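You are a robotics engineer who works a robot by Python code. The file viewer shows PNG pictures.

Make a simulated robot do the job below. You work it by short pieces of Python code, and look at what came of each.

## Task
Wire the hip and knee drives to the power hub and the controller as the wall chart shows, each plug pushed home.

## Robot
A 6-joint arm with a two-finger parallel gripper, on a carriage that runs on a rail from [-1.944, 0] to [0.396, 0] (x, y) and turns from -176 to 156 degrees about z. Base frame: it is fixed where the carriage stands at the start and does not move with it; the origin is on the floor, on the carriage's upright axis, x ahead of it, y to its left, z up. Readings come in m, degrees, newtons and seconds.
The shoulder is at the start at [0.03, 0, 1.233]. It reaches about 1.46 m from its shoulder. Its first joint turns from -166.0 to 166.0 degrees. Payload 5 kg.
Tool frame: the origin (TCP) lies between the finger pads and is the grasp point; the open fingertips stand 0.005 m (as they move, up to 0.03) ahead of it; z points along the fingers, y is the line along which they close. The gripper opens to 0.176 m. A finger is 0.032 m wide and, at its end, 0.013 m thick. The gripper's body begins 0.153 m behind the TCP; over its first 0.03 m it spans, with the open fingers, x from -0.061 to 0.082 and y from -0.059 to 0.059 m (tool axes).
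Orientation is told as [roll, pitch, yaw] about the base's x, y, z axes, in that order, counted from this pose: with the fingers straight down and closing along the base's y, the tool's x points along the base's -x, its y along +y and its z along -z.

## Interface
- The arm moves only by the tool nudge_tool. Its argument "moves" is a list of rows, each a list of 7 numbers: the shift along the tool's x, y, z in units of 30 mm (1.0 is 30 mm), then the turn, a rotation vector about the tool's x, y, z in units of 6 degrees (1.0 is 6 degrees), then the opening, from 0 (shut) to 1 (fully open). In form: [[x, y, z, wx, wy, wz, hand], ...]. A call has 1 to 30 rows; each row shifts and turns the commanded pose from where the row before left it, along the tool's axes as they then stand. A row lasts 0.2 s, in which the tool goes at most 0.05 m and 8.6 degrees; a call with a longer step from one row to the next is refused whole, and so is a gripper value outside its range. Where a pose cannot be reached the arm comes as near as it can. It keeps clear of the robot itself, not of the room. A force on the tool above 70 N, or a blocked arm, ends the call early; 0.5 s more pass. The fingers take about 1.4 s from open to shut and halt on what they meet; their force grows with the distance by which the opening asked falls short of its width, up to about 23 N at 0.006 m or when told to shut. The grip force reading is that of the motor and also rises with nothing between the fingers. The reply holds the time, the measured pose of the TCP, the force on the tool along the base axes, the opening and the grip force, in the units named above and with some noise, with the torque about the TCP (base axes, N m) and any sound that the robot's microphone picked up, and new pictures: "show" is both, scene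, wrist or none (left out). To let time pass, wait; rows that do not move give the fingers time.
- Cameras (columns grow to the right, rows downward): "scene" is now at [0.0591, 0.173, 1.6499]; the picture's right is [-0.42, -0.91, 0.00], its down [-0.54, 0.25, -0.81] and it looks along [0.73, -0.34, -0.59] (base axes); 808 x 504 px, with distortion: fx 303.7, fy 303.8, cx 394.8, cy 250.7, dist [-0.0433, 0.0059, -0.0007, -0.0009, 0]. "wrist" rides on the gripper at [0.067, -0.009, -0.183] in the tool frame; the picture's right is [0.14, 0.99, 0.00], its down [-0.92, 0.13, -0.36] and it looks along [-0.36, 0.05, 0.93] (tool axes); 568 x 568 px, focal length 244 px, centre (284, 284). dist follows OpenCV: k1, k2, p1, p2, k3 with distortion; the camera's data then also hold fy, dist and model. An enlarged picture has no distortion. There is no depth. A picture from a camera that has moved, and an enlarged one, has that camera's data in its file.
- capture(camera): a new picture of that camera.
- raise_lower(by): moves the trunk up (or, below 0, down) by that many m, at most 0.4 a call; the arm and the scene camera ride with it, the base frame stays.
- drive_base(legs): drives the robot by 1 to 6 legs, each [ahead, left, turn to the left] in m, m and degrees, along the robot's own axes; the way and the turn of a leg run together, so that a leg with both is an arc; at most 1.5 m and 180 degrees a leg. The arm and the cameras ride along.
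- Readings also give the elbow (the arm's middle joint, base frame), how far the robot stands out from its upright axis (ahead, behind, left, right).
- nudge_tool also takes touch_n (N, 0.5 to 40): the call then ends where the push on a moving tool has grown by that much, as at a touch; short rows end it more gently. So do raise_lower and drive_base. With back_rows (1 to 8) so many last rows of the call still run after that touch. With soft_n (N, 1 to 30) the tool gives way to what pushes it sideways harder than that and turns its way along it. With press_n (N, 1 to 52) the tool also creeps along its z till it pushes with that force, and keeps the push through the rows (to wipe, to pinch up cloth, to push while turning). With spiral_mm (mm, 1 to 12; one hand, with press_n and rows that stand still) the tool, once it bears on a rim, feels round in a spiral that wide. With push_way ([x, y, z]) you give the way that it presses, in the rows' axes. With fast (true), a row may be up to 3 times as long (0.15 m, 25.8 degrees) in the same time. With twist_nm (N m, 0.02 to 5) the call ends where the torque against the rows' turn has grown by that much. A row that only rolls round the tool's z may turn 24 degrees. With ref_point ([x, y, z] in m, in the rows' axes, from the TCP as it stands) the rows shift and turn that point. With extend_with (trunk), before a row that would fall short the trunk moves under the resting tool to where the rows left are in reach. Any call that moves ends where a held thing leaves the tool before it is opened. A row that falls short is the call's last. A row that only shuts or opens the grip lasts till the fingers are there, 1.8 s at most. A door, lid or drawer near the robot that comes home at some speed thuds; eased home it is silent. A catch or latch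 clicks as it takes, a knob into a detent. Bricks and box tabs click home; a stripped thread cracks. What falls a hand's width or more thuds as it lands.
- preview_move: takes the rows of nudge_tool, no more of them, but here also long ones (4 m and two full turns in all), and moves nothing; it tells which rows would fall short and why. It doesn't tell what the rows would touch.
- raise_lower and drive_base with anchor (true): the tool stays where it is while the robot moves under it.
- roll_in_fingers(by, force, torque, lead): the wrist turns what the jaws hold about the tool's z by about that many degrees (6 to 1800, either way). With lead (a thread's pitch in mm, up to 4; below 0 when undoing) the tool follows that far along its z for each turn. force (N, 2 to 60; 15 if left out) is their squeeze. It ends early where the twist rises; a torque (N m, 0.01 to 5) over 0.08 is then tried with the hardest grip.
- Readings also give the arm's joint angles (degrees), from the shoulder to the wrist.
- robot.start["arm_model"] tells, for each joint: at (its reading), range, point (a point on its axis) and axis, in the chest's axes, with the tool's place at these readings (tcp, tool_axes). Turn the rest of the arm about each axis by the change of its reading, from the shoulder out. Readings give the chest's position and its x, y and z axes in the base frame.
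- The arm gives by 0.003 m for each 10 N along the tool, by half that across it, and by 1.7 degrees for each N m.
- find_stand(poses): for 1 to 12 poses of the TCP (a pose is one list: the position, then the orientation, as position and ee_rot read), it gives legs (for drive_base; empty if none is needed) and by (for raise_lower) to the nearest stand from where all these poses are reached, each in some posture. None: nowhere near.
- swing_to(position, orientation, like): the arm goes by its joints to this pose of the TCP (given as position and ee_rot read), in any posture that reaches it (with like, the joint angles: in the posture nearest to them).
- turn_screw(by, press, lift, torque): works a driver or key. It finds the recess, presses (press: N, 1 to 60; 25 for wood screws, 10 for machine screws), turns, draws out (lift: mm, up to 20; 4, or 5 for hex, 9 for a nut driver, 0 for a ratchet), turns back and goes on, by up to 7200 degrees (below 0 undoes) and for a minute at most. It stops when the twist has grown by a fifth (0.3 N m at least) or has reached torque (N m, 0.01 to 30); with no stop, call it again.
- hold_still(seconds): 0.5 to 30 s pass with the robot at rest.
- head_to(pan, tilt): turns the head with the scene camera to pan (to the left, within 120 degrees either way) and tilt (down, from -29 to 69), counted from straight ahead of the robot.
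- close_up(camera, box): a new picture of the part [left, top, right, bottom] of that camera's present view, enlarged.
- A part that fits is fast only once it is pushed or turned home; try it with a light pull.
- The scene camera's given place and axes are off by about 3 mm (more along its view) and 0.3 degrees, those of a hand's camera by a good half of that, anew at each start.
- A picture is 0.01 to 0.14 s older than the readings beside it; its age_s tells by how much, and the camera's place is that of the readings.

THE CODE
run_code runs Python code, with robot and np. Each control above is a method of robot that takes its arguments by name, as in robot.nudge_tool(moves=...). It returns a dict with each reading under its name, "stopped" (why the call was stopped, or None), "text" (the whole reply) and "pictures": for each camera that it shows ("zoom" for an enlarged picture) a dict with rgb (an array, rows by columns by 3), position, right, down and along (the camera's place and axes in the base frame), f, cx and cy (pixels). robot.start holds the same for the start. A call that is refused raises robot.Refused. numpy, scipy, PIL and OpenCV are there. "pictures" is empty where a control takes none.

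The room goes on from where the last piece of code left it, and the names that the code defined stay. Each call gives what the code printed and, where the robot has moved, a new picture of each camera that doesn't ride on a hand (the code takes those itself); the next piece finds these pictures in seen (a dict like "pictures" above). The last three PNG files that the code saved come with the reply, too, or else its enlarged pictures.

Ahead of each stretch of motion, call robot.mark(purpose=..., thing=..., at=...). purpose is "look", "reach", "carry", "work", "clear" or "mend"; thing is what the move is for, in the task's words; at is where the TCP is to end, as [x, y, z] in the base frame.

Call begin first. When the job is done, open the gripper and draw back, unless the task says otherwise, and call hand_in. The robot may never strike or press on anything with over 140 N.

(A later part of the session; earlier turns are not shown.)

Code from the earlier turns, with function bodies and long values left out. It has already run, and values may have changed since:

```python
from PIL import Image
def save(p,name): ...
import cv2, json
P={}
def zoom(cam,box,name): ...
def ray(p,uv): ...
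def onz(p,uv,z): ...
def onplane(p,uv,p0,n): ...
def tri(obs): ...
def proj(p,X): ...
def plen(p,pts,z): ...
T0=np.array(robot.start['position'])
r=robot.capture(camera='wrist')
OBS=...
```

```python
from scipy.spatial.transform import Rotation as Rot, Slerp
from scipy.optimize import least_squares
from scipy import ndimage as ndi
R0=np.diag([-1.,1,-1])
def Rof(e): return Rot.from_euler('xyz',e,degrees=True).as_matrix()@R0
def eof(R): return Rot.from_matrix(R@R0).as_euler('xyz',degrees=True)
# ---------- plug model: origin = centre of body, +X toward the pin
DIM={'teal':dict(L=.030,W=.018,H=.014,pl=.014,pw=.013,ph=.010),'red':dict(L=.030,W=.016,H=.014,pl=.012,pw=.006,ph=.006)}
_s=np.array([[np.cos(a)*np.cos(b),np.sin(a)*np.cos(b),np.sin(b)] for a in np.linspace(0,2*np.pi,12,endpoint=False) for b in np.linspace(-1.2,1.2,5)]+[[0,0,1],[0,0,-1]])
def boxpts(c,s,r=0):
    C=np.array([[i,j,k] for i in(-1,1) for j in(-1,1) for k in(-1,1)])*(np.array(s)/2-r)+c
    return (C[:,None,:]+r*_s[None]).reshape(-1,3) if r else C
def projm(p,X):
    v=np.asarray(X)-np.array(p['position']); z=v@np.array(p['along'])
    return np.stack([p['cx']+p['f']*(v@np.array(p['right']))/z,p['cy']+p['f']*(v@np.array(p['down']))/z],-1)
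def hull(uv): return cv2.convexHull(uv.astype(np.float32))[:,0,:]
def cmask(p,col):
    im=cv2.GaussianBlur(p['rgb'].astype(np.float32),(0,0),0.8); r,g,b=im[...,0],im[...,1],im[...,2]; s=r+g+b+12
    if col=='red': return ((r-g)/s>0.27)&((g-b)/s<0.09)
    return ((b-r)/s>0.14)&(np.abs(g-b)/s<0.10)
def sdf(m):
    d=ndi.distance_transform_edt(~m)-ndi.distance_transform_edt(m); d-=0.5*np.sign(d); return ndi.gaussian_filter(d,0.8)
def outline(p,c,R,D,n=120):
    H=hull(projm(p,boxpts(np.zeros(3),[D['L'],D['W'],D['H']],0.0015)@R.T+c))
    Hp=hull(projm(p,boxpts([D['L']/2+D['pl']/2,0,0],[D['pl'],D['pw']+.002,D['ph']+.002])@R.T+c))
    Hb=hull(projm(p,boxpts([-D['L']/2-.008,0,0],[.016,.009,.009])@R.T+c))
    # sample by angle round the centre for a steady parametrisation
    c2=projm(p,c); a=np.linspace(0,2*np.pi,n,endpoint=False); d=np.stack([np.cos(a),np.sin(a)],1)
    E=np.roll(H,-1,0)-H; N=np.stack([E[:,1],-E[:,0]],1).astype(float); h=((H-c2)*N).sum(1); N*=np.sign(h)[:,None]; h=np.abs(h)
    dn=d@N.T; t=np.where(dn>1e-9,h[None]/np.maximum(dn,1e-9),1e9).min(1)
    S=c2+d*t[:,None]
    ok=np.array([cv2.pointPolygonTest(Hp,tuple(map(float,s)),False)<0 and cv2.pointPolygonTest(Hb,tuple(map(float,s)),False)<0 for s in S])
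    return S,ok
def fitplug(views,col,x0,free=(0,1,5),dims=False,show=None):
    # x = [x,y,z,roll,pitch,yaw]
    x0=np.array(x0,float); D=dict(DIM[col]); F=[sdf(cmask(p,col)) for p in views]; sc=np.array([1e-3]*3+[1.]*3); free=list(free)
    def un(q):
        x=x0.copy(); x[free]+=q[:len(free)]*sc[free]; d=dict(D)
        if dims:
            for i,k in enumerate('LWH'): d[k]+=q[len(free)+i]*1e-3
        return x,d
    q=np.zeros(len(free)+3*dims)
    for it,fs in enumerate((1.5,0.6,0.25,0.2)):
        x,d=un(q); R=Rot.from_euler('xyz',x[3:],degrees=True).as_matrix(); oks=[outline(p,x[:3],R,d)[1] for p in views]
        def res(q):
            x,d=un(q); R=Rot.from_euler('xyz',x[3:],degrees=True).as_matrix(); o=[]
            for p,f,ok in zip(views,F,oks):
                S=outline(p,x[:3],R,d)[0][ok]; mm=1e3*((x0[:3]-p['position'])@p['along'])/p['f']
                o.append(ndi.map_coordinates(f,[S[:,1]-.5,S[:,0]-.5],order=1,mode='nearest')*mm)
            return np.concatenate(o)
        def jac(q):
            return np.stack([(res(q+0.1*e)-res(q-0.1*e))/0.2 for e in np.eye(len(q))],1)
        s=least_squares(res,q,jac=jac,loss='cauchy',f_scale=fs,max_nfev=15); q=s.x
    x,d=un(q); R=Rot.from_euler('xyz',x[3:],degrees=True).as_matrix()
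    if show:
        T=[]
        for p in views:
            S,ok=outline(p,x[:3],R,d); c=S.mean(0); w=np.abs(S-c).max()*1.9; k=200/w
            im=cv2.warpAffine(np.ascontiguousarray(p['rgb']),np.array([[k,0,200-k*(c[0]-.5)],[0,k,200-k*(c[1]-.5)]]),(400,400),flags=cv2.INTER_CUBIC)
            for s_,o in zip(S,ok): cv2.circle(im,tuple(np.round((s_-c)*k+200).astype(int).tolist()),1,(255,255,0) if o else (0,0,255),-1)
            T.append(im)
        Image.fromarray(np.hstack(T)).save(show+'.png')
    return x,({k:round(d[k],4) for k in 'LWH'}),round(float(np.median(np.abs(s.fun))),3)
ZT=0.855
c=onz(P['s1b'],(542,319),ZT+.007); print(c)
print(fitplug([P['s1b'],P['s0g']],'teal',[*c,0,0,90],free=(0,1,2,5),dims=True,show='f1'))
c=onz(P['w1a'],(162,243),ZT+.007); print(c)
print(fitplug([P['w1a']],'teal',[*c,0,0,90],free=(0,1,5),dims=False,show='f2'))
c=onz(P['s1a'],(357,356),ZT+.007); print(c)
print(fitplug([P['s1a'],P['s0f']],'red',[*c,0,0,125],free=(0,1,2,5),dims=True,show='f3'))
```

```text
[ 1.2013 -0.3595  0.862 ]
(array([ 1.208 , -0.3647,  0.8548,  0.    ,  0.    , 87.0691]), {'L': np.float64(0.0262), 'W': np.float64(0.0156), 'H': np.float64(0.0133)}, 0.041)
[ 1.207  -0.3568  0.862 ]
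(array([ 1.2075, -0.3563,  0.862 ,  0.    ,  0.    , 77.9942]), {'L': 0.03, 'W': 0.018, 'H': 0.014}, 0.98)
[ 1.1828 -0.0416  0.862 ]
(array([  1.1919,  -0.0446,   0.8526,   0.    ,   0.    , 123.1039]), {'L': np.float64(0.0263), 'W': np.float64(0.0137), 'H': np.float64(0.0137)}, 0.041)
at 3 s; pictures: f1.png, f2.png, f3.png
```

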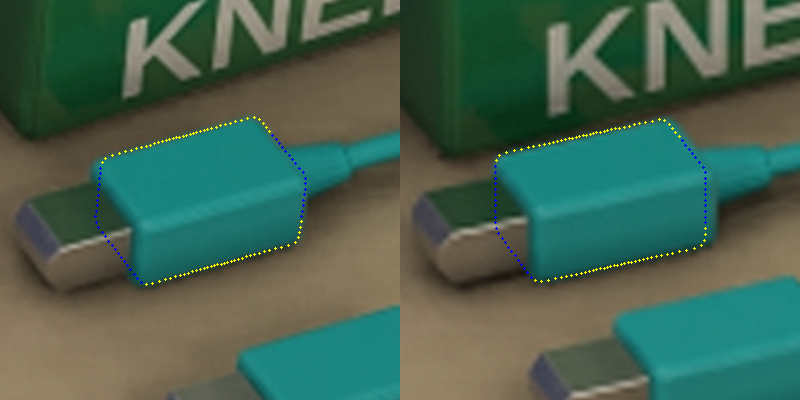

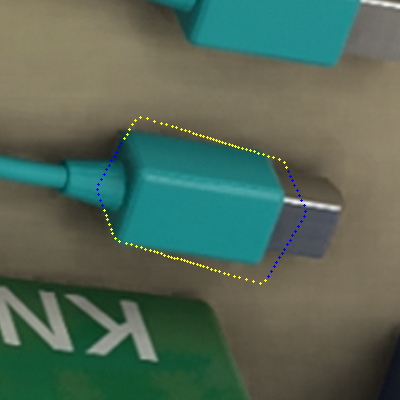

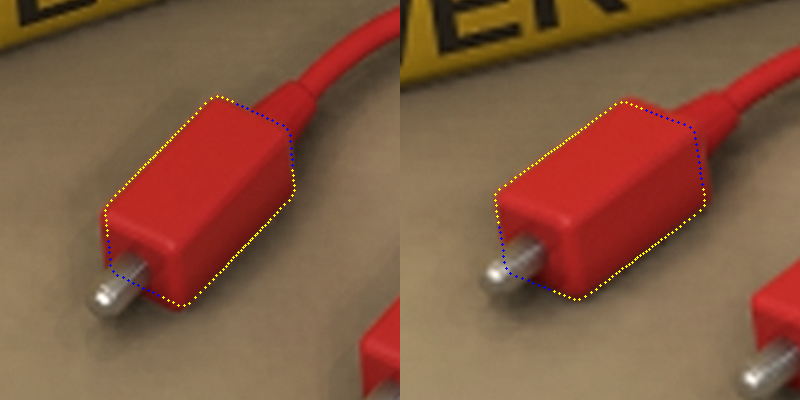

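```python
DIM['teal'].update(L=.028,W=.016,H=.0135); DIM['red'].update(L=.028,W=.014,H=.014)
ST={}
def upd(r):
    ST['p']=np.array(r['position'],float); ST['R']=Rof(r['ee_rot']); ST['r']=r; return r
def brief(r):
    print('t',r['t'],'pos',r['position'],'rot',r['ee_rot'],'F',r['force'],'M',r['moment'],'gap',r['finger_gap'],'gf',r['gripper_force'],'stopped',r['stopped'])
    known=('t:','position','ee_rot','force:','moment','finger_gap','gripper_force','elbow','trunk travel','robot x','stands out','chest','head pan')
    for l in r['text'].split('\n'):
        if not l.startswith(known): print('   ',l)
def plan(wps,h0,vmax=0.04,wmax=7.5,p0=None,Rs=None,ease=True,blend=0.03,nmin=1):
    """wps: list of (pos, euler or None, hand or None). Smooth path -> list of (p,R,h)"""
    p=np.array(ST['p'] if p0 is None else p0); R=ST['R'] if Rs is None else Rs
    Ps=[p];Rr=[R];Hs=[h0]
    for q,e,h in wps:
        Ps.append(np.array(q,float)); Rr.append(Rr[-1] if e is None else (Rof(e) if np.ndim(e)==1 else e)); Hs.append(Hs[-1] if h is None else h)
    d=[max(np.linalg.norm(Ps[i+1]-Ps[i])/vmax,np.degrees(Rot.from_matrix(Rr[i].T@Rr[i+1]).magnitude())/wmax,1e-3) for i in range(len(wps))]
    s=np.r_[0,np.cumsum(d)]; S=s[-1]; Ps=np.array(Ps); sl=Slerp(s,Rot.from_matrix(np.array(Rr)))
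    n=max(nmin,int(np.ceil(S+(2 if ease and S>1 else 0))))
    v=np.ones(n)
    if ease and n>=5: v[0]=v[-1]=0.35; v[1]=v[-2]=0.75
    elif ease and n>=3: v[0]=v[-1]=0.6
    u=np.cumsum(v)/v.sum()*S; u[-1]=S
    at=lambda t:np.array([np.interp(t,s,Ps[:,k]) for k in range(3)])
    out=[]
    for t in u:
        b=min(blend/vmax,t,S-t)
        q=np.mean([at(t+x*b) for x in np.linspace(-1,1,9)],0)
        out.append((q,sl(min(t,S)).as_matrix(),float(np.interp(t,s,Hs))))
    return out
def rows_of(path,p0=None,Rs=None):
    p=np.array(ST['p'] if p0 is None else p0); R=ST['R'] if Rs is None else Rs; rows=[]
    for q,Q,h in path:
        rows.append([*(R.T@(q-p)/0.03),*(np.degrees(Rot.from_matrix(R.T@Q).as_rotvec())/6),float(np.clip(h,0,1))]); p,R=q,Q
    return [[float(x) for x in r_] for r_ in rows]
HAND=[1.0]
def go(wps,vmax=0.04,wmax=7.5,blend=0.03,ease=True,nmin=1,extra=0,**kw):
    rows=rows_of(plan(wps,HAND[0],vmax,wmax,blend=blend,ease=ease,nmin=nmin))
    rows+= [[0,0,0,0,0,0,rows[-1][6]]]*extra
    assert len(rows)<=30,len(rows)
    r=robot.nudge_tool(moves=rows,**kw); HAND[0]=rows[-1][6]; upd(r); brief(r); return r
upd(r)
for nm,uv in [('N',(604,399))]:
    c=onz(P['s1b'],uv,ZT+.007); print(fitplug([P['s1b']],'teal',[*c,0,0,88],show='f1'))
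c=onz(P['w1a'],(199,145),ZT+.007); print(fitplug([P['w1a']],'teal',[*c,0,0,88],show='f2'))
c=onz(P['w1a'],(162,243),ZT+.007); print(fitplug([P['w1a']],'teal',[*c,0,0,88],show='f3'))
print(onz(P['w1a'],(166,293),ZT),onz(P['w1a'],(266,307),ZT))
rows=rows_of(plan([([1.12,-0.40,1.06],[0,0,75],0.18),([1.158,-0.363,0.98],[0,0,87],0.18)],1.0))
print(len(rows)); print(robot.preview_move(moves=rows)['text'])
```

```text
Traceback (most recent call last):
  File "code12", line 42, in <module>
    upd(r)
    ~~~^^^
  File "code12", line 5, in upd
    ST['p']=np.array(r['position'],float); ST['R']=Rof(r['ee_rot']); ST['r']=r; return r
                     ~^^^^^^^^^^^^
KeyError: 'position'
at 3 s; pictures: none, as the robot has not moved
```

```python
upd({'position':[0.8758,-0.5952,1.1819],'ee_rot':[0,0,0.2]})
c=onz(P['s1b'],(604,399),ZT+.007); print(fitplug([P['s1b']],'teal',[*c,0,0,88],show='f1'))
c=onz(P['w1a'],(199,145),ZT+.007); print(fitplug([P['w1a']],'teal',[*c,0,0,88],show='f2'))
c=onz(P['w1a'],(162,243),ZT+.007); print(fitplug([P['w1a']],'teal',[*c,0,0,88],show='f3'))
print(onz(P['w1a'],(166,293),ZT),onz(P['w1a'],(266,307),ZT))
rows=rows_of(plan([([1.12,-0.40,1.06],[0,0,75],0.18),([1.158,-0.363,0.98],[0,0,87],0.18)],1.0))
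print(len(rows)); print(robot.preview_move(moves=rows)['text'])
```

```text
(array([ 1.1573, -0.3559,  0.862 ,  0.    ,  0.    , 87.2847]), {'L': 0.028, 'W': 0.016, 'H': 0.0135}, 0.212)
(array([ 1.1636, -0.3553,  0.862 ,  0.    ,  0.    , 86.0488]), {'L': 0.028, 'W': 0.016, 'H': 0.0135}, 0.202)
(array([ 1.2072, -0.3574,  0.862 ,  0.    ,  0.    , 86.2572]), {'L': 0.028, 'W': 0.016, 'H': 0.0135}, 0.185)
[ 1.2347 -0.3462  0.855 ] [ 1.2358 -0.3079  0.855 ]
15
every row is in reach
at 3 s; pictures: scene, f1.png, f2.png, f3.png
```

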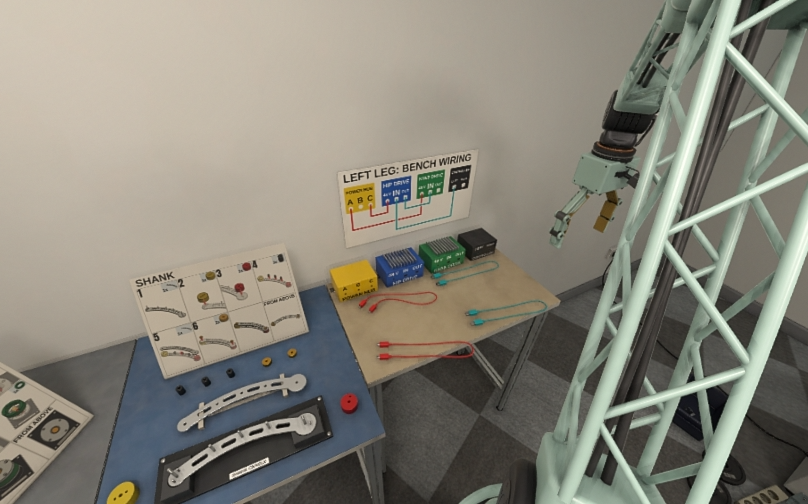

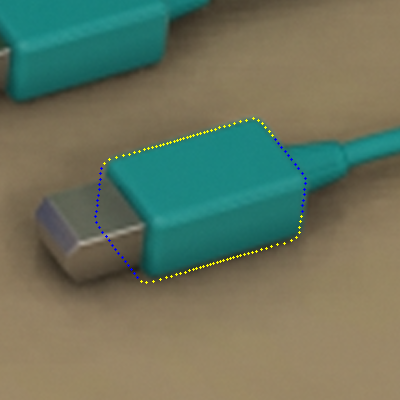

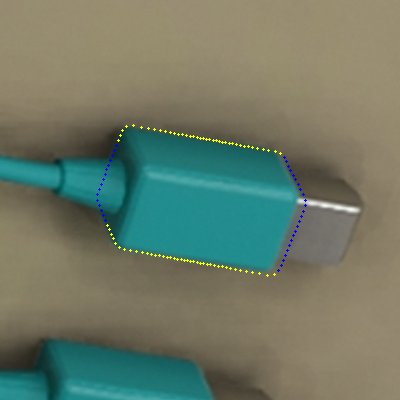

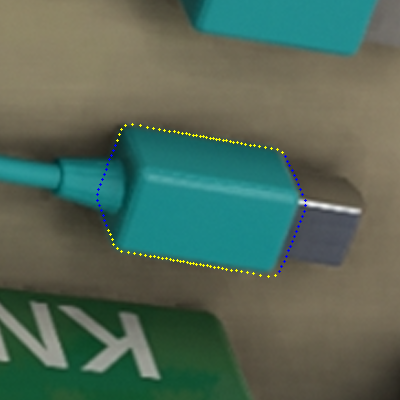

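```python
robot.mark(purpose='reach',thing='teal signal lead, first plug',at=[1.160,-0.363,0.888])
r=go([([1.12,-0.40,1.06],[0,0,72],0.18),([1.160,-0.363,0.975],[0,0,86.5],0.18)],show='wrist')
P['W2']=r['pictures']['wrist']; save(P['W2'],'W2.png'); POSE={'W2':(ST['p'].copy(),ST['R'].copy())}
zoom('wrist',[204,160,364,320],'w2a')
zoom('scene',[390,190,500,300],'s2a')
```

```text
t 6.2 pos [1.1606, -0.3629, 0.9752] rot [0.2, -0.1, 86.6] F [-0.2, -0.2, 0.0] M [-0.02, -0.03, -0.04] gap 0.031 gf 0.1 stopped None
    joint angles: [26.3, 46.1, 0.0, 95.9, -0.1, 38.2, -112.7]
    joints allow a turn about the tool's z of: [280.0, -60.0]
w2a (568, 568, 3) {'position': [1.1666, -0.4293, 1.1589], 'right': [-0.9969, -0.0783, 0.0041], 'down': [-0.0715, 0.9292, 0.3627], 'along': [-0.0323, 0.3613, -0.9319], 'f': 867.6, 'cx': 284.0, 'cy': 440.2, 'age_s': 0.042}
s2a (507, 808, 3) {'position': [0.4497, 0.1735, 1.6499], 'right': [-0.4212, -0.907, 0.0], 'down': [-0.5365, 0.2492, -0.8063], 'along': [0.7313, -0.3396, -0.5915], 'f': 1388.7, 'cx': 172.5, 'cy': 279.2, 'age_s': 0.046}
at 6 s; pictures: scene, W2.png, w2a.png, s2a.png
```

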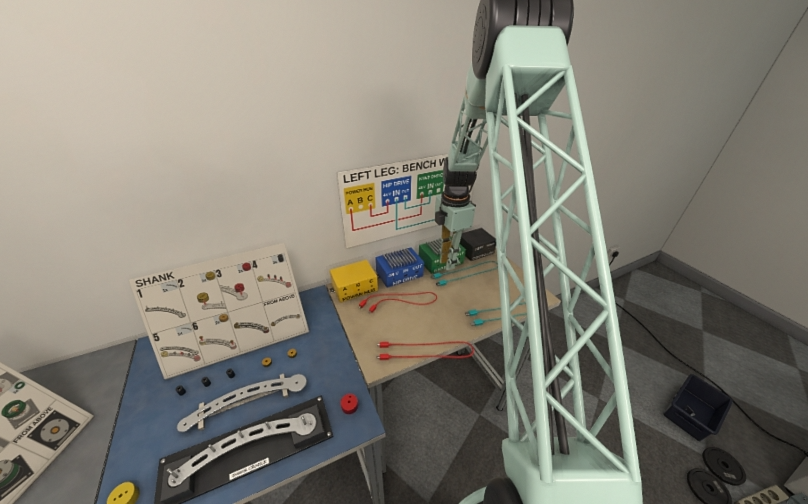

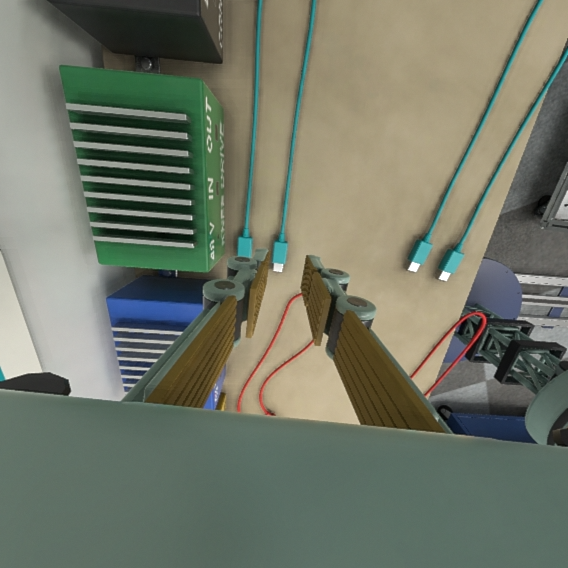

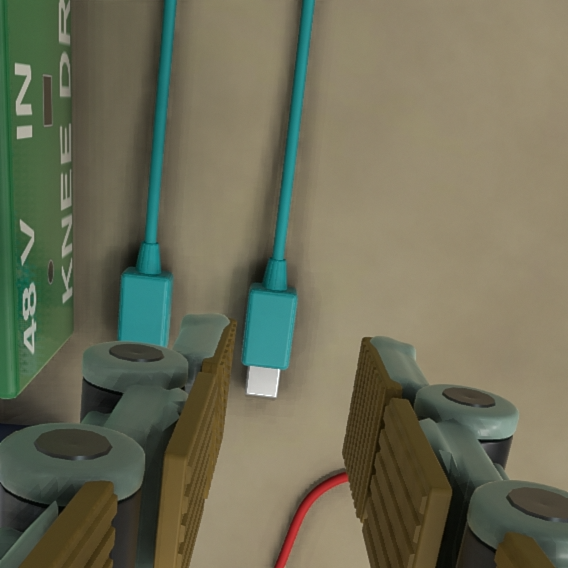

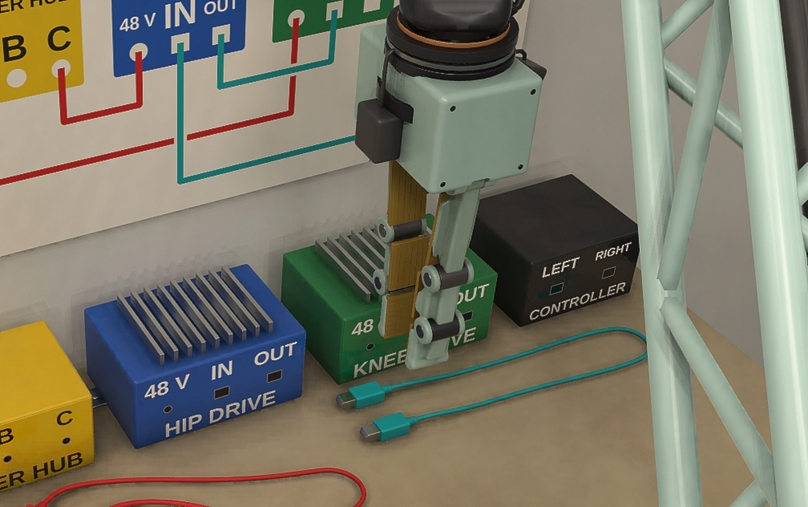

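```python
zoom('wrist',[226,205,326,305],'w2b')
zoom('wrist',[380,205,480,305],'w2c')
zoom('scene',[425,240,475,292],'s2b')
```

```text
w2b (568, 568, 3) {'position': [1.1666, -0.4293, 1.1589], 'right': [-0.9969, -0.0783, 0.0041], 'down': [-0.0715, 0.9292, 0.3627], 'along': [-0.0323, 0.3613, -0.9319], 'f': 1388.1, 'cx': 329.4, 'cy': 448.7, 'age_s': 0.042}
w2c (568, 568, 3) {'position': [1.1666, -0.4293, 1.1589], 'right': [-0.9969, -0.0783, 0.0041], 'down': [-0.0715, 0.9292, 0.3627], 'along': [-0.0323, 0.3613, -0.9319], 'f': 1388.1, 'cx': -545.3, 'cy': 448.7, 'age_s': 0.042}
s2b (507, 808, 3) {'position': [0.4497, 0.1735, 1.6499], 'right': [-0.4212, -0.907, 0.0], 'down': [-0.5365, 0.2492, -0.8063], 'along': [0.7313, -0.3396, -0.5915], 'f': 2946.6, 'cx': -133.6, 'cy': 104.2, 'age_s': 0.046}
at 6 s; pictures: w2b.png, w2c.png, s2b.png
```

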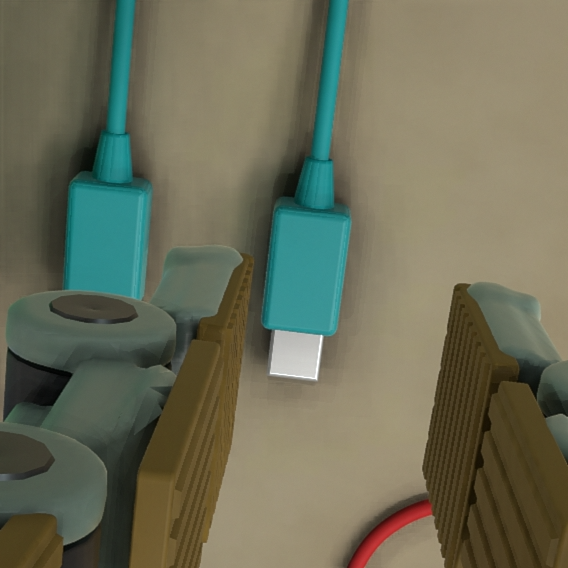

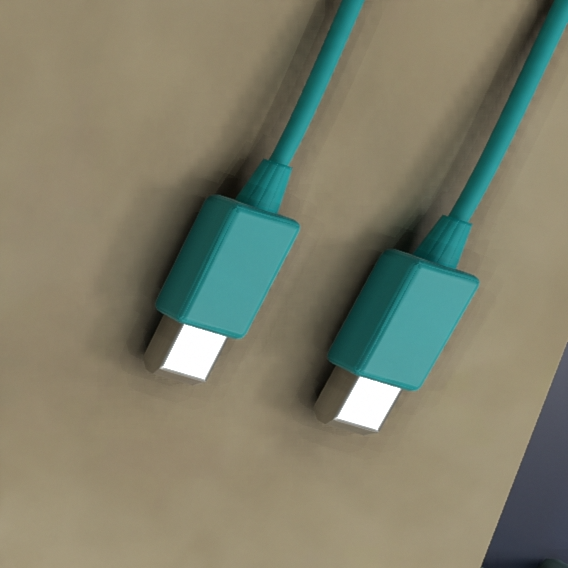

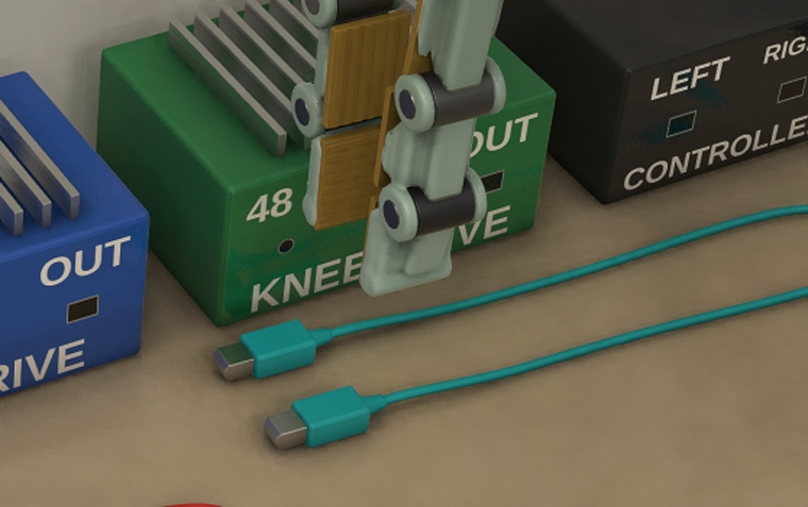

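```python
zoom('wrist',[150,90,330,270],'w2d')
zoom('scene',[455,297,505,335],'s2c')
zoom('scene',[366,332,416,367],'s2d')
```

```text
w2d (568, 568, 3) {'position': [1.1666, -0.4293, 1.1589], 'right': [-0.9969, -0.0783, 0.0041], 'down': [-0.0715, 0.9292, 0.3627], 'along': [-0.0323, 0.3613, -0.9319], 'f': 771.2, 'cx': 422.8, 'cy': 612.2, 'age_s': 0.042}
s2c (507, 808, 3) {'position': [0.4497, 0.1735, 1.6499], 'right': [-0.4212, -0.907, 0.0], 'down': [-0.5365, 0.2492, -0.8063], 'along': [0.7313, -0.3396, -0.5915], 'f': 3976.4, 'cx': -721.3, 'cy': -608.7, 'age_s': 0.046}
s2d (507, 808, 3) {'position': [0.4497, 0.1735, 1.6499], 'right': [-0.4212, -0.907, 0.0], 'down': [-0.5365, 0.2492, -0.8063], 'along': [0.7313, -0.3396, -0.5915], 'f': 4327.0, 'cx': 457.5, 'cy': -1162.6, 'age_s': 0.046}
at 6 s; pictures: w2d.png, s2c.png, s2d.png
```

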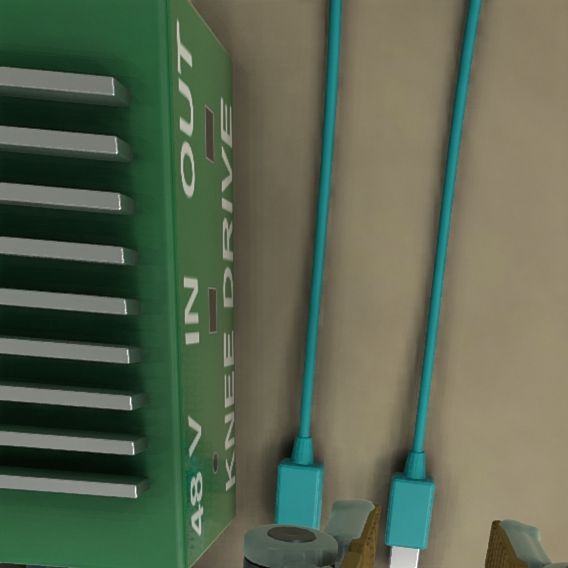

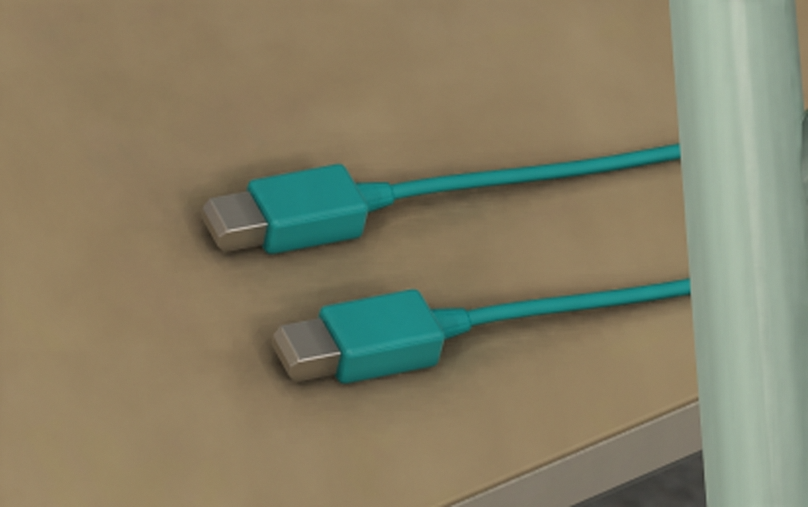

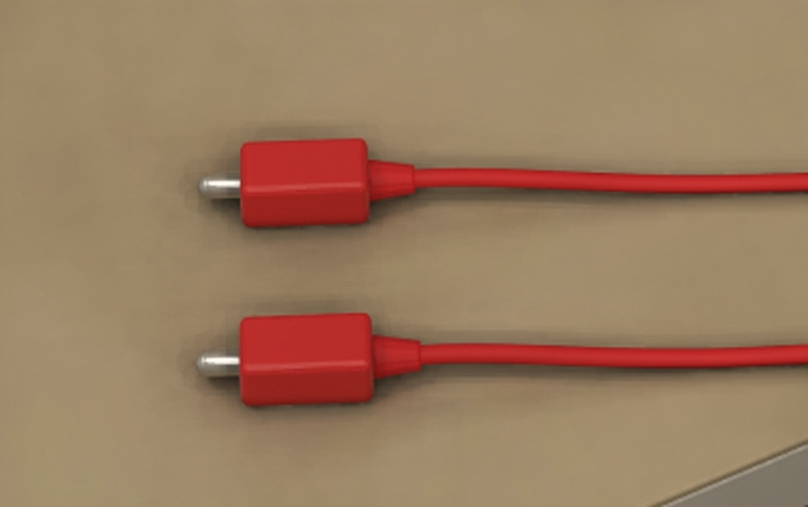

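```python
OBS['k48'].append(('w2d',(215.5,462))); OBS['kIN'].append(('w2d',(213,311))); OBS['kOUT'].append(('w2d',(209.5,134)))
OBS['k48'].append(('s2b',(286.5,246))); OBS['L'].append(('s2b',(681,124.5))); OBS['hOUT'].append(('s2b',(82.5,309.5)))
OBS['kneeBL'].append(('w2d',(236,517)))
OBS['bN']=[('w2b',(323,160)),('w1a',(133,134)),('s1b',(668,380)),('s0g',(374,273)),('s2b',(384,401))]
OBS['bF']=[('w2b',(117,134)),('w1a',(97,233)),('s1b',(605,302)),('s0g',(325,209)),('s2b',(331,333))]
OBS['bT1']=[('w2c',(280,163)),('s2c',(392,192)),('s0d',(385,205))]
OBS['bT2']=[('w2c',(459,219)),('s2c',(469,318)),('s0d',(430,290))]
OBS['fk_m']=[('g0',(476,332)),('g1',(296,140))]; OBS['fk_m2']=[('g0',(509,265)),('g1',(83,217))]
OBS['fk_p']=[('g0',(254,405)),('g2',(257,160))]; OBS['fk_p2']=[('g0',(279,336)),('g2',(463,288))]
OBS['corner']=[('s0b',(738,360)),('w0',(17,235))]
OBS['ftip_p']=[('w2b',(423,470)),('s2b',(361,283))]
def grp(n):
    if n=='g0' or n=='g3': return 's0'
    if n in('g1','g2'): return 'w0'
    import re
    return re.match(r'([a-zA-Z]\d+)',n).group(1).lower()
def corr(p,c,d=None):
    M=np.stack([p['right'],p['down'],p['along']],1); M=Rot.from_matrix(M).as_matrix()
    if d is not None: c=c+d
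    M2=M@Rot.from_rotvec(np.radians(c[3:])).as_matrix(); q=dict(p)
    q['position']=np.array(p['position'])+M@c[:3]*1e-3; q['right'],q['down'],q['along']=M2.T; return q
CAL={'s':np.zeros(6),'w':np.zeros(6)}
def BA(verbose=True,extra=None):
    keys=list(OBS); G=sorted({grp(a) for o in OBS.values() for a,_ in o})
    X0=np.array([tri([(P[a],b) for a,b in OBS[k]])[0] for k in keys])
    def un(q): return {'s':q[:6],'w':q[6:12]},dict(zip(G,q[12:12+6*len(G)].reshape(-1,6))),dict(zip(keys,X0+q[12+6*len(G):].reshape(-1,3)*1e-3))
    def res(q,parts=False):
        C,D,X=un(q); o=[]; cache={}
        for k in keys:
            for a,b in OBS[k]:
                if a not in cache: cache[a]=corr(P[a],C[grp(a)[0]],D[grp(a)])
                sg=1.0 if k in SOCK else 2.0 if k[0]=='b' else 3.0
                o.append((projm(cache[a],X[k])-b)/sg)
        if parts: return o
        o+= [C['s']/np.array([3,3,4,.3,.3,.3]),C['w']/np.array([1.7,1.7,2.3,.18,.18,.18])]+[D[g]/np.array([.3,.3,.3,.06,.06,.06]) for g in G]
        if extra: o+=extra(C,D,X)
        return np.concatenate(o)
    s=least_squares(res,np.zeros(12+6*len(G)+3*len(keys)),loss='soft_l1',f_scale=2)
    C,D,X=un(s.x); CAL.update(C); cov=np.linalg.inv(s.jac.T@s.jac); sd=np.sqrt(np.diag(cov))
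    if verbose:
        print('cost',s.cost,'scene',C['s'],sd[:6],'\nwrist',C['w'],sd[6:12])
        for g in G: print(g,D[g])
        for i,k in enumerate(keys): print(k,X[k],sd[12+6*len(G)+3*i:][:3].round(1))
    return C,D,X
SOCK=['A','C','h48','hIN','hOUT','k48','kIN','kOUT','L']
C,D,X=BA()
p,R=POSE['W2']; print('tip in tool',R.T@(X['ftip_p']-p))
for k in ['fk_m','fk_p','fk_m2','fk_p2']: print(k,Rof([.1,0,0]).T@(X[k]-T0))
```

```text
cost 7.605837773165096 scene [-2.932   0.6761 -1.2044  0.099  -0.1939  0.0899] [2.4639 2.3026 2.4128 0.1185 0.1229 0.1365] 
wrist [-1.2993  0.4803  0.2448  0.0464  0.0334 -0.0746] [1.2167 1.2068 1.9682 0.1148 0.1182 0.1336]
s0 [-0.0248  0.0383  0.0309 -0.0163 -0.02    0.0049]
s1 [-0.0023 -0.0125 -0.0372  0.0102  0.0108  0.0051]
s2 [ 0.0007 -0.019  -0.0004  0.0099  0.0016 -0.0065]
w0 [ 0.0064  0.0494 -0.0023 -0.0058  0.0011  0.0004]
w1 [-0.0507 -0.0471 -0.0072  0.0146 -0.0096  0.0156]
w2 [ 0.0063  0.0125  0.0137 -0.0036  0.0122 -0.0245]
A [1.2348 0.0103 0.8877] [2.6 1.3 3.2]
C [ 1.2355 -0.0897  0.887 ] [1.3 1.2 2.6]
h48 [ 1.2355 -0.1795  0.887 ] [1.3 1.1 2.6]
hIN [ 1.2356 -0.2293  0.8871] [1.3 1.  2.6]
hOUT [ 1.2357 -0.2793  0.887 ] [1.3 1.  2.6]
k48 [ 1.2354 -0.3741  0.8871] [1.3 1.  2.6]
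kIN [ 1.2353 -0.4239  0.8871] [1.4 1.  2.6]
kOUT [ 1.2355 -0.4738  0.8872] [1.4 1.1 2.7]
L [ 1.2356 -0.5736  0.8868] [1.7 1.3 2.8]
hipBR [ 1.2368 -0.3078  0.8525] [1.8 1.2 2.9]
kneeBL [ 1.2368 -0.3454  0.8524] [1.6 1.2 2.8]
cBL [ 1.2355 -0.5396  0.8538] [2.3 1.6 3.3]
bN [ 1.1639 -0.3786  0.8586] [1.2 0.9 2.6]
bF [ 1.2078 -0.381   0.8588] [1.3 1.  2.6]
bT1 [ 0.9847 -0.3922  0.8576] [0.9 0.8 2.3]
bT2 [ 0.9417 -0.3834  0.8574] [0.9 0.8 2.3]
fk_m [ 0.4667 -0.7035  1.2206] [1.9 3.4 4.4]
fk_m2 [ 0.4664 -0.7042  1.2711] [2.8 5.5 5. ]
fk_p [ 0.4662 -0.4905  1.2202] [1.2 1.6 2.4]
fk_p2 [ 0.4662 -0.4889  1.2704] [1.2 1.7 2.2]
corner [ 0.904  -0.7047  0.8458] [5.8 4.9 6.4]
ftip_p [ 1.1445 -0.3442  0.9467] [1.1 1.1 2.5]
tip in tool [-0.0176  0.0171  0.0286]
fk_m [ 0.0158 -0.1064 -0.0399]
fk_p [ 0.0163  0.1065 -0.0391]
fk_m2 [ 0.0161 -0.107  -0.0904]
fk_p2 [ 0.0163  0.1083 -0.0893]
at 6 s; pictures: none, as the robot has not moved
```

```python
POSE['w2']=POSE['W2']; POSE['w0']=(T0,Rof([.1,0,0]))
SYM=[('w2a',(137,352),(468,397)),('w2a',(73,444),(545,501))]
def extra(C,D,X):
    o=[]; p,R=POSE['w0']
    for a,b in(('fk_m','fk_p'),('fk_m2','fk_p2')):
        A=R.T@(X[a]-p);B=R.T@(X[b]-p); o.append(np.array([A[0]-B[0],A[1]+B[1],A[2]-B[2],A[0]-.0165])/np.array([.0004,.0005,.0005,.001]))
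    for n,um,up in SYM:
        p,R=POSE[grp(n)]; cam=corr(P[n],C['w'])
        A=R.T@(onplane(cam,um,p+R[:,0]*.0165,R[:,0])-p);B=R.T@(onplane(cam,up,p+R[:,0]*.0165,R[:,0])-p)
        # same depth for both, then the mid point must lie on y=0
        z=(A[2]+B[2])/2
        A=R.T@(onplane(cam,um,p+R[:,2]*z,R[:,2])-p);B=R.T@(onplane(cam,up,p+R[:,2]*z,R[:,2])-p)
        o.append(np.array([A[1]+B[1],A[0]-B[0]])/.0005)
    return o
C,D,X=BA(extra=extra)
p,R=POSE['W2']; print('tip in tool',R.T@(X['ftip_p']-p))
def cam(n): return corr(P[n],CAL[grp(n)[0]])
for um,up in [s[1:] for s in SYM]:
    print([R.T@(onplane(cam('w2a'),u,p+R[:,0]*.0165,R[:,0])-p) for u in(um,up)])
print([R.T@(onplane(cam('w2b'),u,p+R[:,2]*.0285,R[:,2])-p) for u in[(254,257),(455,287),(423,470)]])
print(fitplug([cam('w2b'),cam('w1a'),cam('s1b'),cam('s2b')],'teal',[1.164,-0.355,0.8586,0,0,87],free=(0,1,2,3,4,5),dims=True,show='f1'))
print(fitplug([cam('w2c'),cam('s2c'),cam('s0d')],'teal',[0.989,-0.369,0.858,0,0,80],free=(0,1,2,3,4,5),dims=True,show='f2'))
```

```text
cost 9.026222920069062 scene [-2.7576  0.0955 -1.4005  0.0822 -0.1977  0.1658] [2.3284 2.2141 2.0006 0.1133 0.1104 0.1105] 
wrist [-1.8392  0.1105  0.2851  0.037   0.0671  0.0057] [0.3262 0.9336 1.9148 0.105  0.1013 0.0982]
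s0 [-0.0324  0.0425  0.0176 -0.0231 -0.0245  0.0053]
s1 [ 0.0044 -0.0181 -0.0253  0.0135  0.0131  0.0079]
s2 [ 0.0029 -0.0234 -0.      0.0126  0.0035 -0.0068]
w0 [ 0.13    0.0255 -0.0038 -0.0054  0.0206  0.0117]
w1 [-0.0447 -0.0425 -0.0051  0.0138 -0.0104  0.0092]
w2 [ 0.0117  0.0069  0.0086 -0.0026  0.0129 -0.0246]
A [1.2354 0.0101 0.8878] [2.4 1.1 3.1]
C [ 1.2361 -0.0898  0.887 ] [0.9 0.9 2.5]
h48 [ 1.236  -0.1797  0.8869] [0.9 0.9 2.5]
hIN [ 1.2361 -0.2296  0.8869] [0.8 0.8 2.5]
hOUT [ 1.2361 -0.2796  0.8868] [0.8 0.8 2.5]
k48 [ 1.2357 -0.3744  0.8868] [0.7 0.8 2.4]
kIN [ 1.2356 -0.4242  0.8868] [0.8 0.8 2.5]
kOUT [ 1.2358 -0.4742  0.8868] [0.8 0.8 2.5]
L [ 1.2358 -0.5741  0.8863] [1.1 0.9 2.6]
hipBR [ 1.2372 -0.3081  0.8522] [1.5 1.  2.7]
kneeBL [ 1.2371 -0.3456  0.8522] [1.2 1.  2.7]
cBL [ 1.2357 -0.5401  0.8533] [1.9 1.4 3.1]
bN [ 1.1642 -0.3789  0.8583] [0.6 0.7 2.4]
bF [ 1.2081 -0.3812  0.8585] [0.7 0.8 2.5]
bT1 [ 0.9848 -0.3923  0.8574] [0.7 0.7 2.2]
bT2 [ 0.9417 -0.3834  0.8572] [0.7 0.7 2.2]
fk_m [ 0.4662 -0.7037  1.2199] [0.7 1.2 2.3]
fk_m2 [ 0.4662 -0.7052  1.2701] [0.7 1.4 2.1]
fk_p [ 0.4662 -0.4905  1.2202] [0.7 1.2 2.3]
fk_p2 [ 0.4662 -0.4892  1.2704] [0.7 1.4 2.1]
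corner [ 0.9041 -0.7051  0.8449] [5.6 4.7 6.1]
ftip_p [ 1.1449 -0.3445  0.9465] [0.6 0.9 2.5]
tip in tool [-0.0174  0.0167  0.0288]
[array([ 0.0165, -0.0331, -0.0185]), array([ 0.0165,  0.0331, -0.0192])]
[array([ 0.0165, -0.0344, -0.0685]), array([ 0.0165,  0.0348, -0.0674])]
[array([ 0.0142, -0.0154,  0.0285]), array([0.0137, 0.0164, 0.0285]), array([-0.0175,  0.0164,  0.0285])]
(array([ 1.1663, -0.3547,  0.857 , -2.2225, -0.2576, 87.2411]), {'L': np.float64(0.027), 'W': np.float64(0.0166), 'H': np.float64(0.0119)}, 0.072)
(array([ 0.9899, -0.3687,  0.8571, -0.1398,  0.1069, 78.3847]), {'L': np.float64(0.0271), 'W': np.float64(0.0166), 'H': np.float64(0.0124)}, 0.119)
at 6 s; pictures: f1.png, f2.png
```

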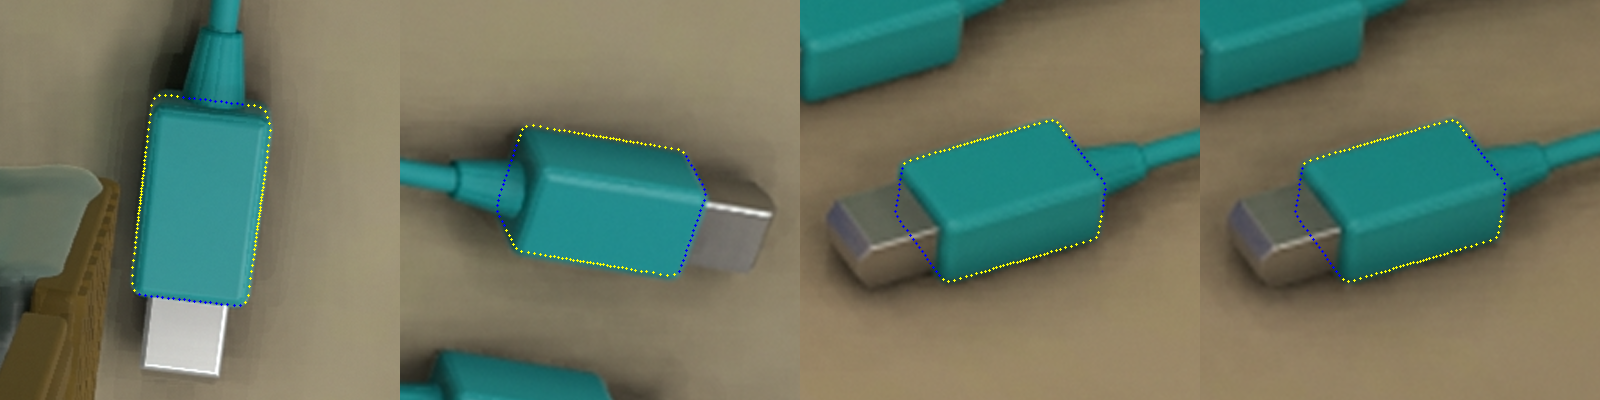

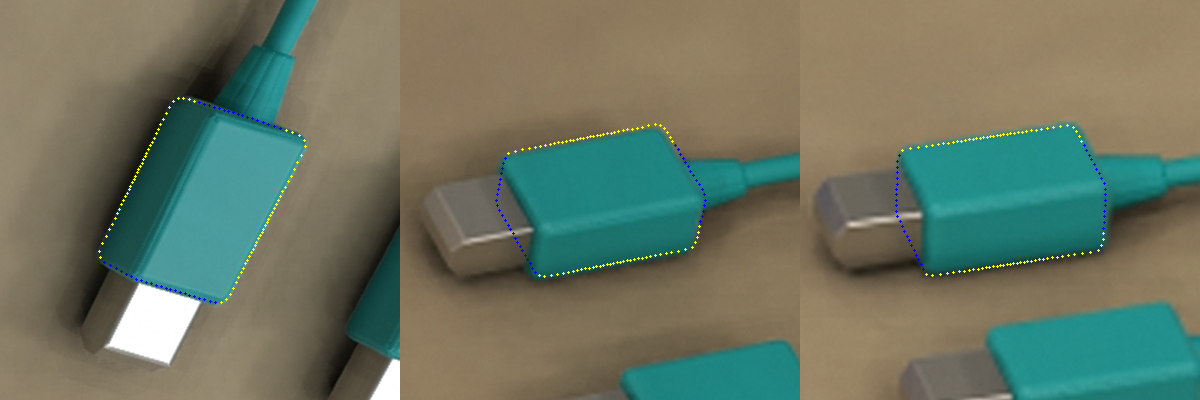

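```python
DIM['teal'].update(L=.0275,W=.0167,H=.0125)
ZT=0.8515; ZG=0.8827
g=np.array([1.1663,-0.3547]); yaw=87.2; d=np.array([np.cos(np.radians(yaw)),np.sin(np.radians(yaw))]); g=g-0.007*d
r=go([([*g,0.893],[0,0,yaw],0.18)],vmax=0.025)
r=go([([*g,ZG],[0,0,yaw],0.18)],vmax=0.004,touch_n=4)
POSE['w3']=(ST['p'].copy(),ST['R'].copy())
zoom('wrist',[224,214,344,334],'w3a')
zoom('scene',[418,255,468,295],'s3a')
```

```text
t 7.9 pos [1.1662, -0.3623, 0.8922] rot [-0.3, -0.1, 87.1] F [0.6, 0.1, -0.5] M [-0.01, -0.03, 0.06] gap 0.031 gf 0.0 stopped None
    joint angles: [26.2, 51.8, 0.0, 96.0, 0.3, 32.1, -113.3]
    joints allow a turn about the tool's z of: [280.0, -60.0]
t 9.2 pos [1.167, -0.3617, 0.8829] rot [0.0, 0.5, 87.0] F [0.0, 0.1, 0.6] M [0.03, 0.03, 0.01] gap 0.031 gf 0.0 stopped None
    joint angles: [26.0, 52.5, 0.0, 96.0, -0.7, 31.4, -112.2]
    joints allow a turn about the tool's z of: [280.0, -60.0]
w3a (568, 568, 3) {'position': [1.1734, -0.4276, 1.0649], 'right': [-0.9964, -0.0853, 0.0029], 'down': [-0.0787, 0.9312, 0.3559], 'along': [-0.033, 0.3543, -0.9345], 'f': 1156.7, 'cx': 284.0, 'cy': 331.3, 'age_s': 0.052}
s3a (507, 808, 3) {'position': [0.4501, 0.1733, 1.6499], 'right': [-0.4211, -0.907, 0.0], 'down': [-0.5366, 0.2492, -0.8062], 'along': [0.7312, -0.3395, -0.5917], 'f': 3825.9, 'cx': -205.4, 'cy': -54.3, 'age_s': 0.023}
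at 9 s; pictures: scene, w3a.png, s3a.png
```

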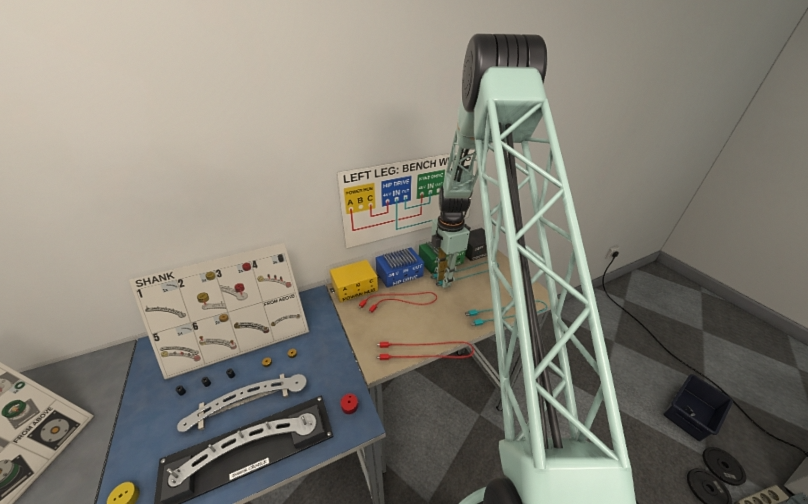

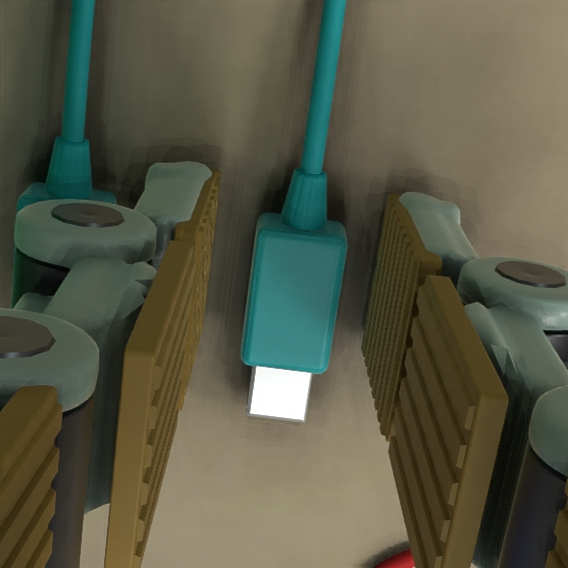

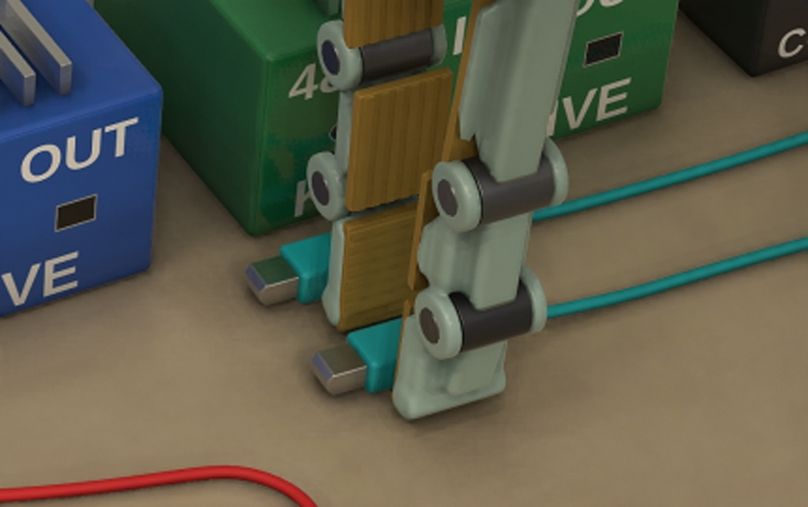

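```python
p,R=POSE['w3']
Xt,e=tri([(cam('w3a'),(362,349)),(cam('s3a'),(393,406))]); print('tip',Xt,R.T@(Xt-p),e)
x,_,e=fitplug([cam('w3a')],'teal',[1.1663,-0.3547,0.858,0,0,87],free=(0,1,2,5)); print(x,e,R.T@(x[:3]-p))
r=robot.nudge_tool(moves=[[0,0,0,0,0,0,0.0]]); HAND[0]=0.0; upd(r); brief(r)
POSE['w4']=(ST['p'].copy(),ST['R'].copy())
zoom('wrist',[236,226,332,322],'w4a')
zoom('scene',[418,255,468,295],'s4a')
p,R=POSE['w4']
x,_,e=fitplug([cam('w4a')],'teal',[1.1663,-0.3547,0.858,0,0,87],free=(0,1,5),show='f1'); print(x,e,R.T@(x[:3]-p))
```

```text
tip [ 1.1514 -0.3443  0.8512] [-0.0168  0.0165  0.0315] [0.0004, 0.0004]
[ 1.1662 -0.3549  0.8518  0.      0.     86.9836] 0.041 [-0.007   0.0011  0.031 ]
t 10.0 pos [1.1669, -0.3617, 0.8829] rot [0.0, 0.5, 87.0] F [0.8, -0.5, 0.4] M [0.0, -0.01, 0.0] gap 0.0173 gf 22.5 stopped None
    mean force: [-0.08, -0.05, -0.21]
    joint angles: [26.0, 52.5, 0.0, 96.0, -0.7, 31.4, -112.2]
    joints allow a turn about the tool's z of: [280.0, -60.0]
w4a (568, 568, 3) {'position': [1.1732, -0.4276, 1.065], 'right': [-0.9964, -0.0853, 0.0028], 'down': [-0.0788, 0.9312, 0.3557], 'along': [-0.0329, 0.3542, -0.9346], 'f': 1445.9, 'cx': 284.0, 'cy': 343.2, 'age_s': 0.05}
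s4a (507, 808, 3) {'position': [0.45, 0.1734, 1.6499], 'right': [-0.4212, -0.907, 0.0], 'down': [-0.5366, 0.2492, -0.8062], 'along': [0.7312, -0.3396, -0.5916], 'f': 3825.9, 'cx': -205.4, 'cy': -54.3, 'age_s': 0.021}
[ 1.1671 -0.3562  0.858   0.      0.     89.1134] 0.353 [-0.0057  0.0001  0.0249]
at 10 s; pictures: scene, w4a.png, s4a.png, f1.png
```

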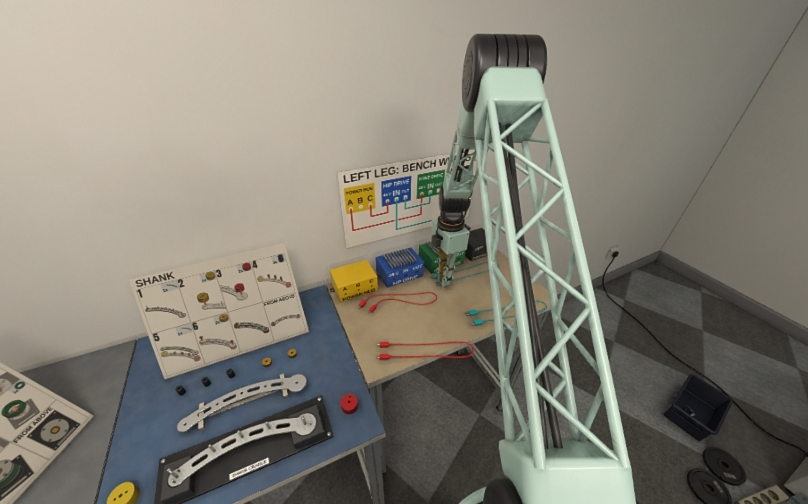

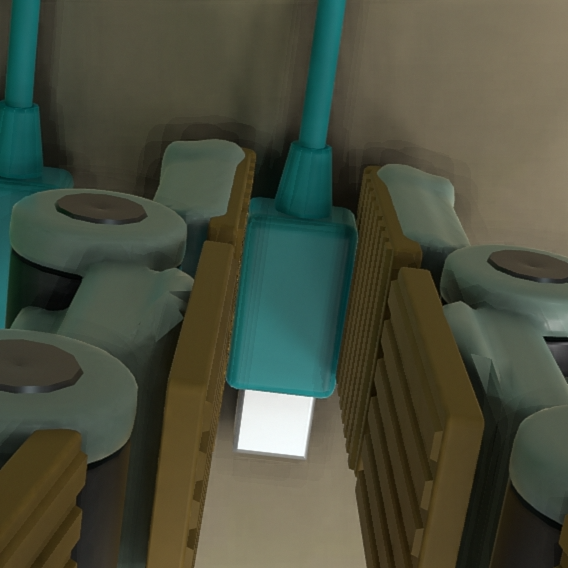

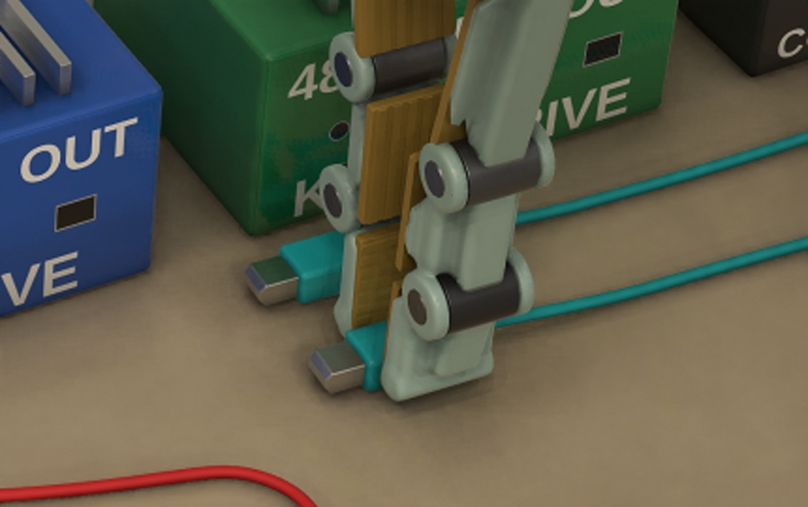

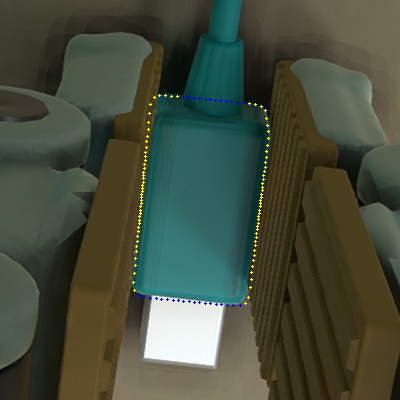

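```python
SK={k:X[k].copy() for k in SOCK}
robot.mark(purpose='carry',thing='teal signal lead, plug for hip drive OUT',at=[1.194,-0.2796,0.9117])
r=go([([1.166,-0.350,0.915],[0,0,78],0),([1.172,-0.29,0.917],[0,0,12],0),([1.194,-0.2796,0.9117],[0,0,0],0)],vmax=0.02,wmax=7,blend=0.012,show='wrist')
P['W5']=r['pictures']['wrist']; save(P['W5'],'W5.png')
POSE['w5']=(ST['p'].copy(),ST['R'].copy())
zoom('wrist',[232,245,332,345],'w5a')
zoom('scene',[400,255,450,295],'s5a')
```

```text
t 13.6 pos [1.191, -0.2793, 0.9123] rot [0.4, -0.3, 0.3] F [-0.9, -0.3, -0.1] M [-0.01, -0.02, -0.01] gap 0.0173 gf 22.2 stopped None
    joint angles: [20.3, 50.0, 0.0, 97.3, 0.8, 32.6, -21.1]
    joints allow a turn about the tool's z of: [190.0, -150.0]
w5a (568, 568, 3) {'position': [1.125, -0.2904, 1.0948], 'right': [-0.1426, 0.9898, 0.0051], 'down': [0.9204, 0.1307, 0.3684], 'along': [0.364, 0.0573, -0.9297], 'f': 1388.1, 'cx': 295.4, 'cy': 221.5, 'age_s': 0.043}
s5a (507, 808, 3) {'position': [0.4498, 0.1734, 1.65], 'right': [-0.4212, -0.907, 0.0], 'down': [-0.5365, 0.2491, -0.8063], 'along': [0.7313, -0.3396, -0.5915], 'f': 3834.5, 'cx': 21.7, 'cy': -54.4, 'age_s': 0.047}
at 14 s; pictures: scene, W5.png, w5a.png, s5a.png
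```

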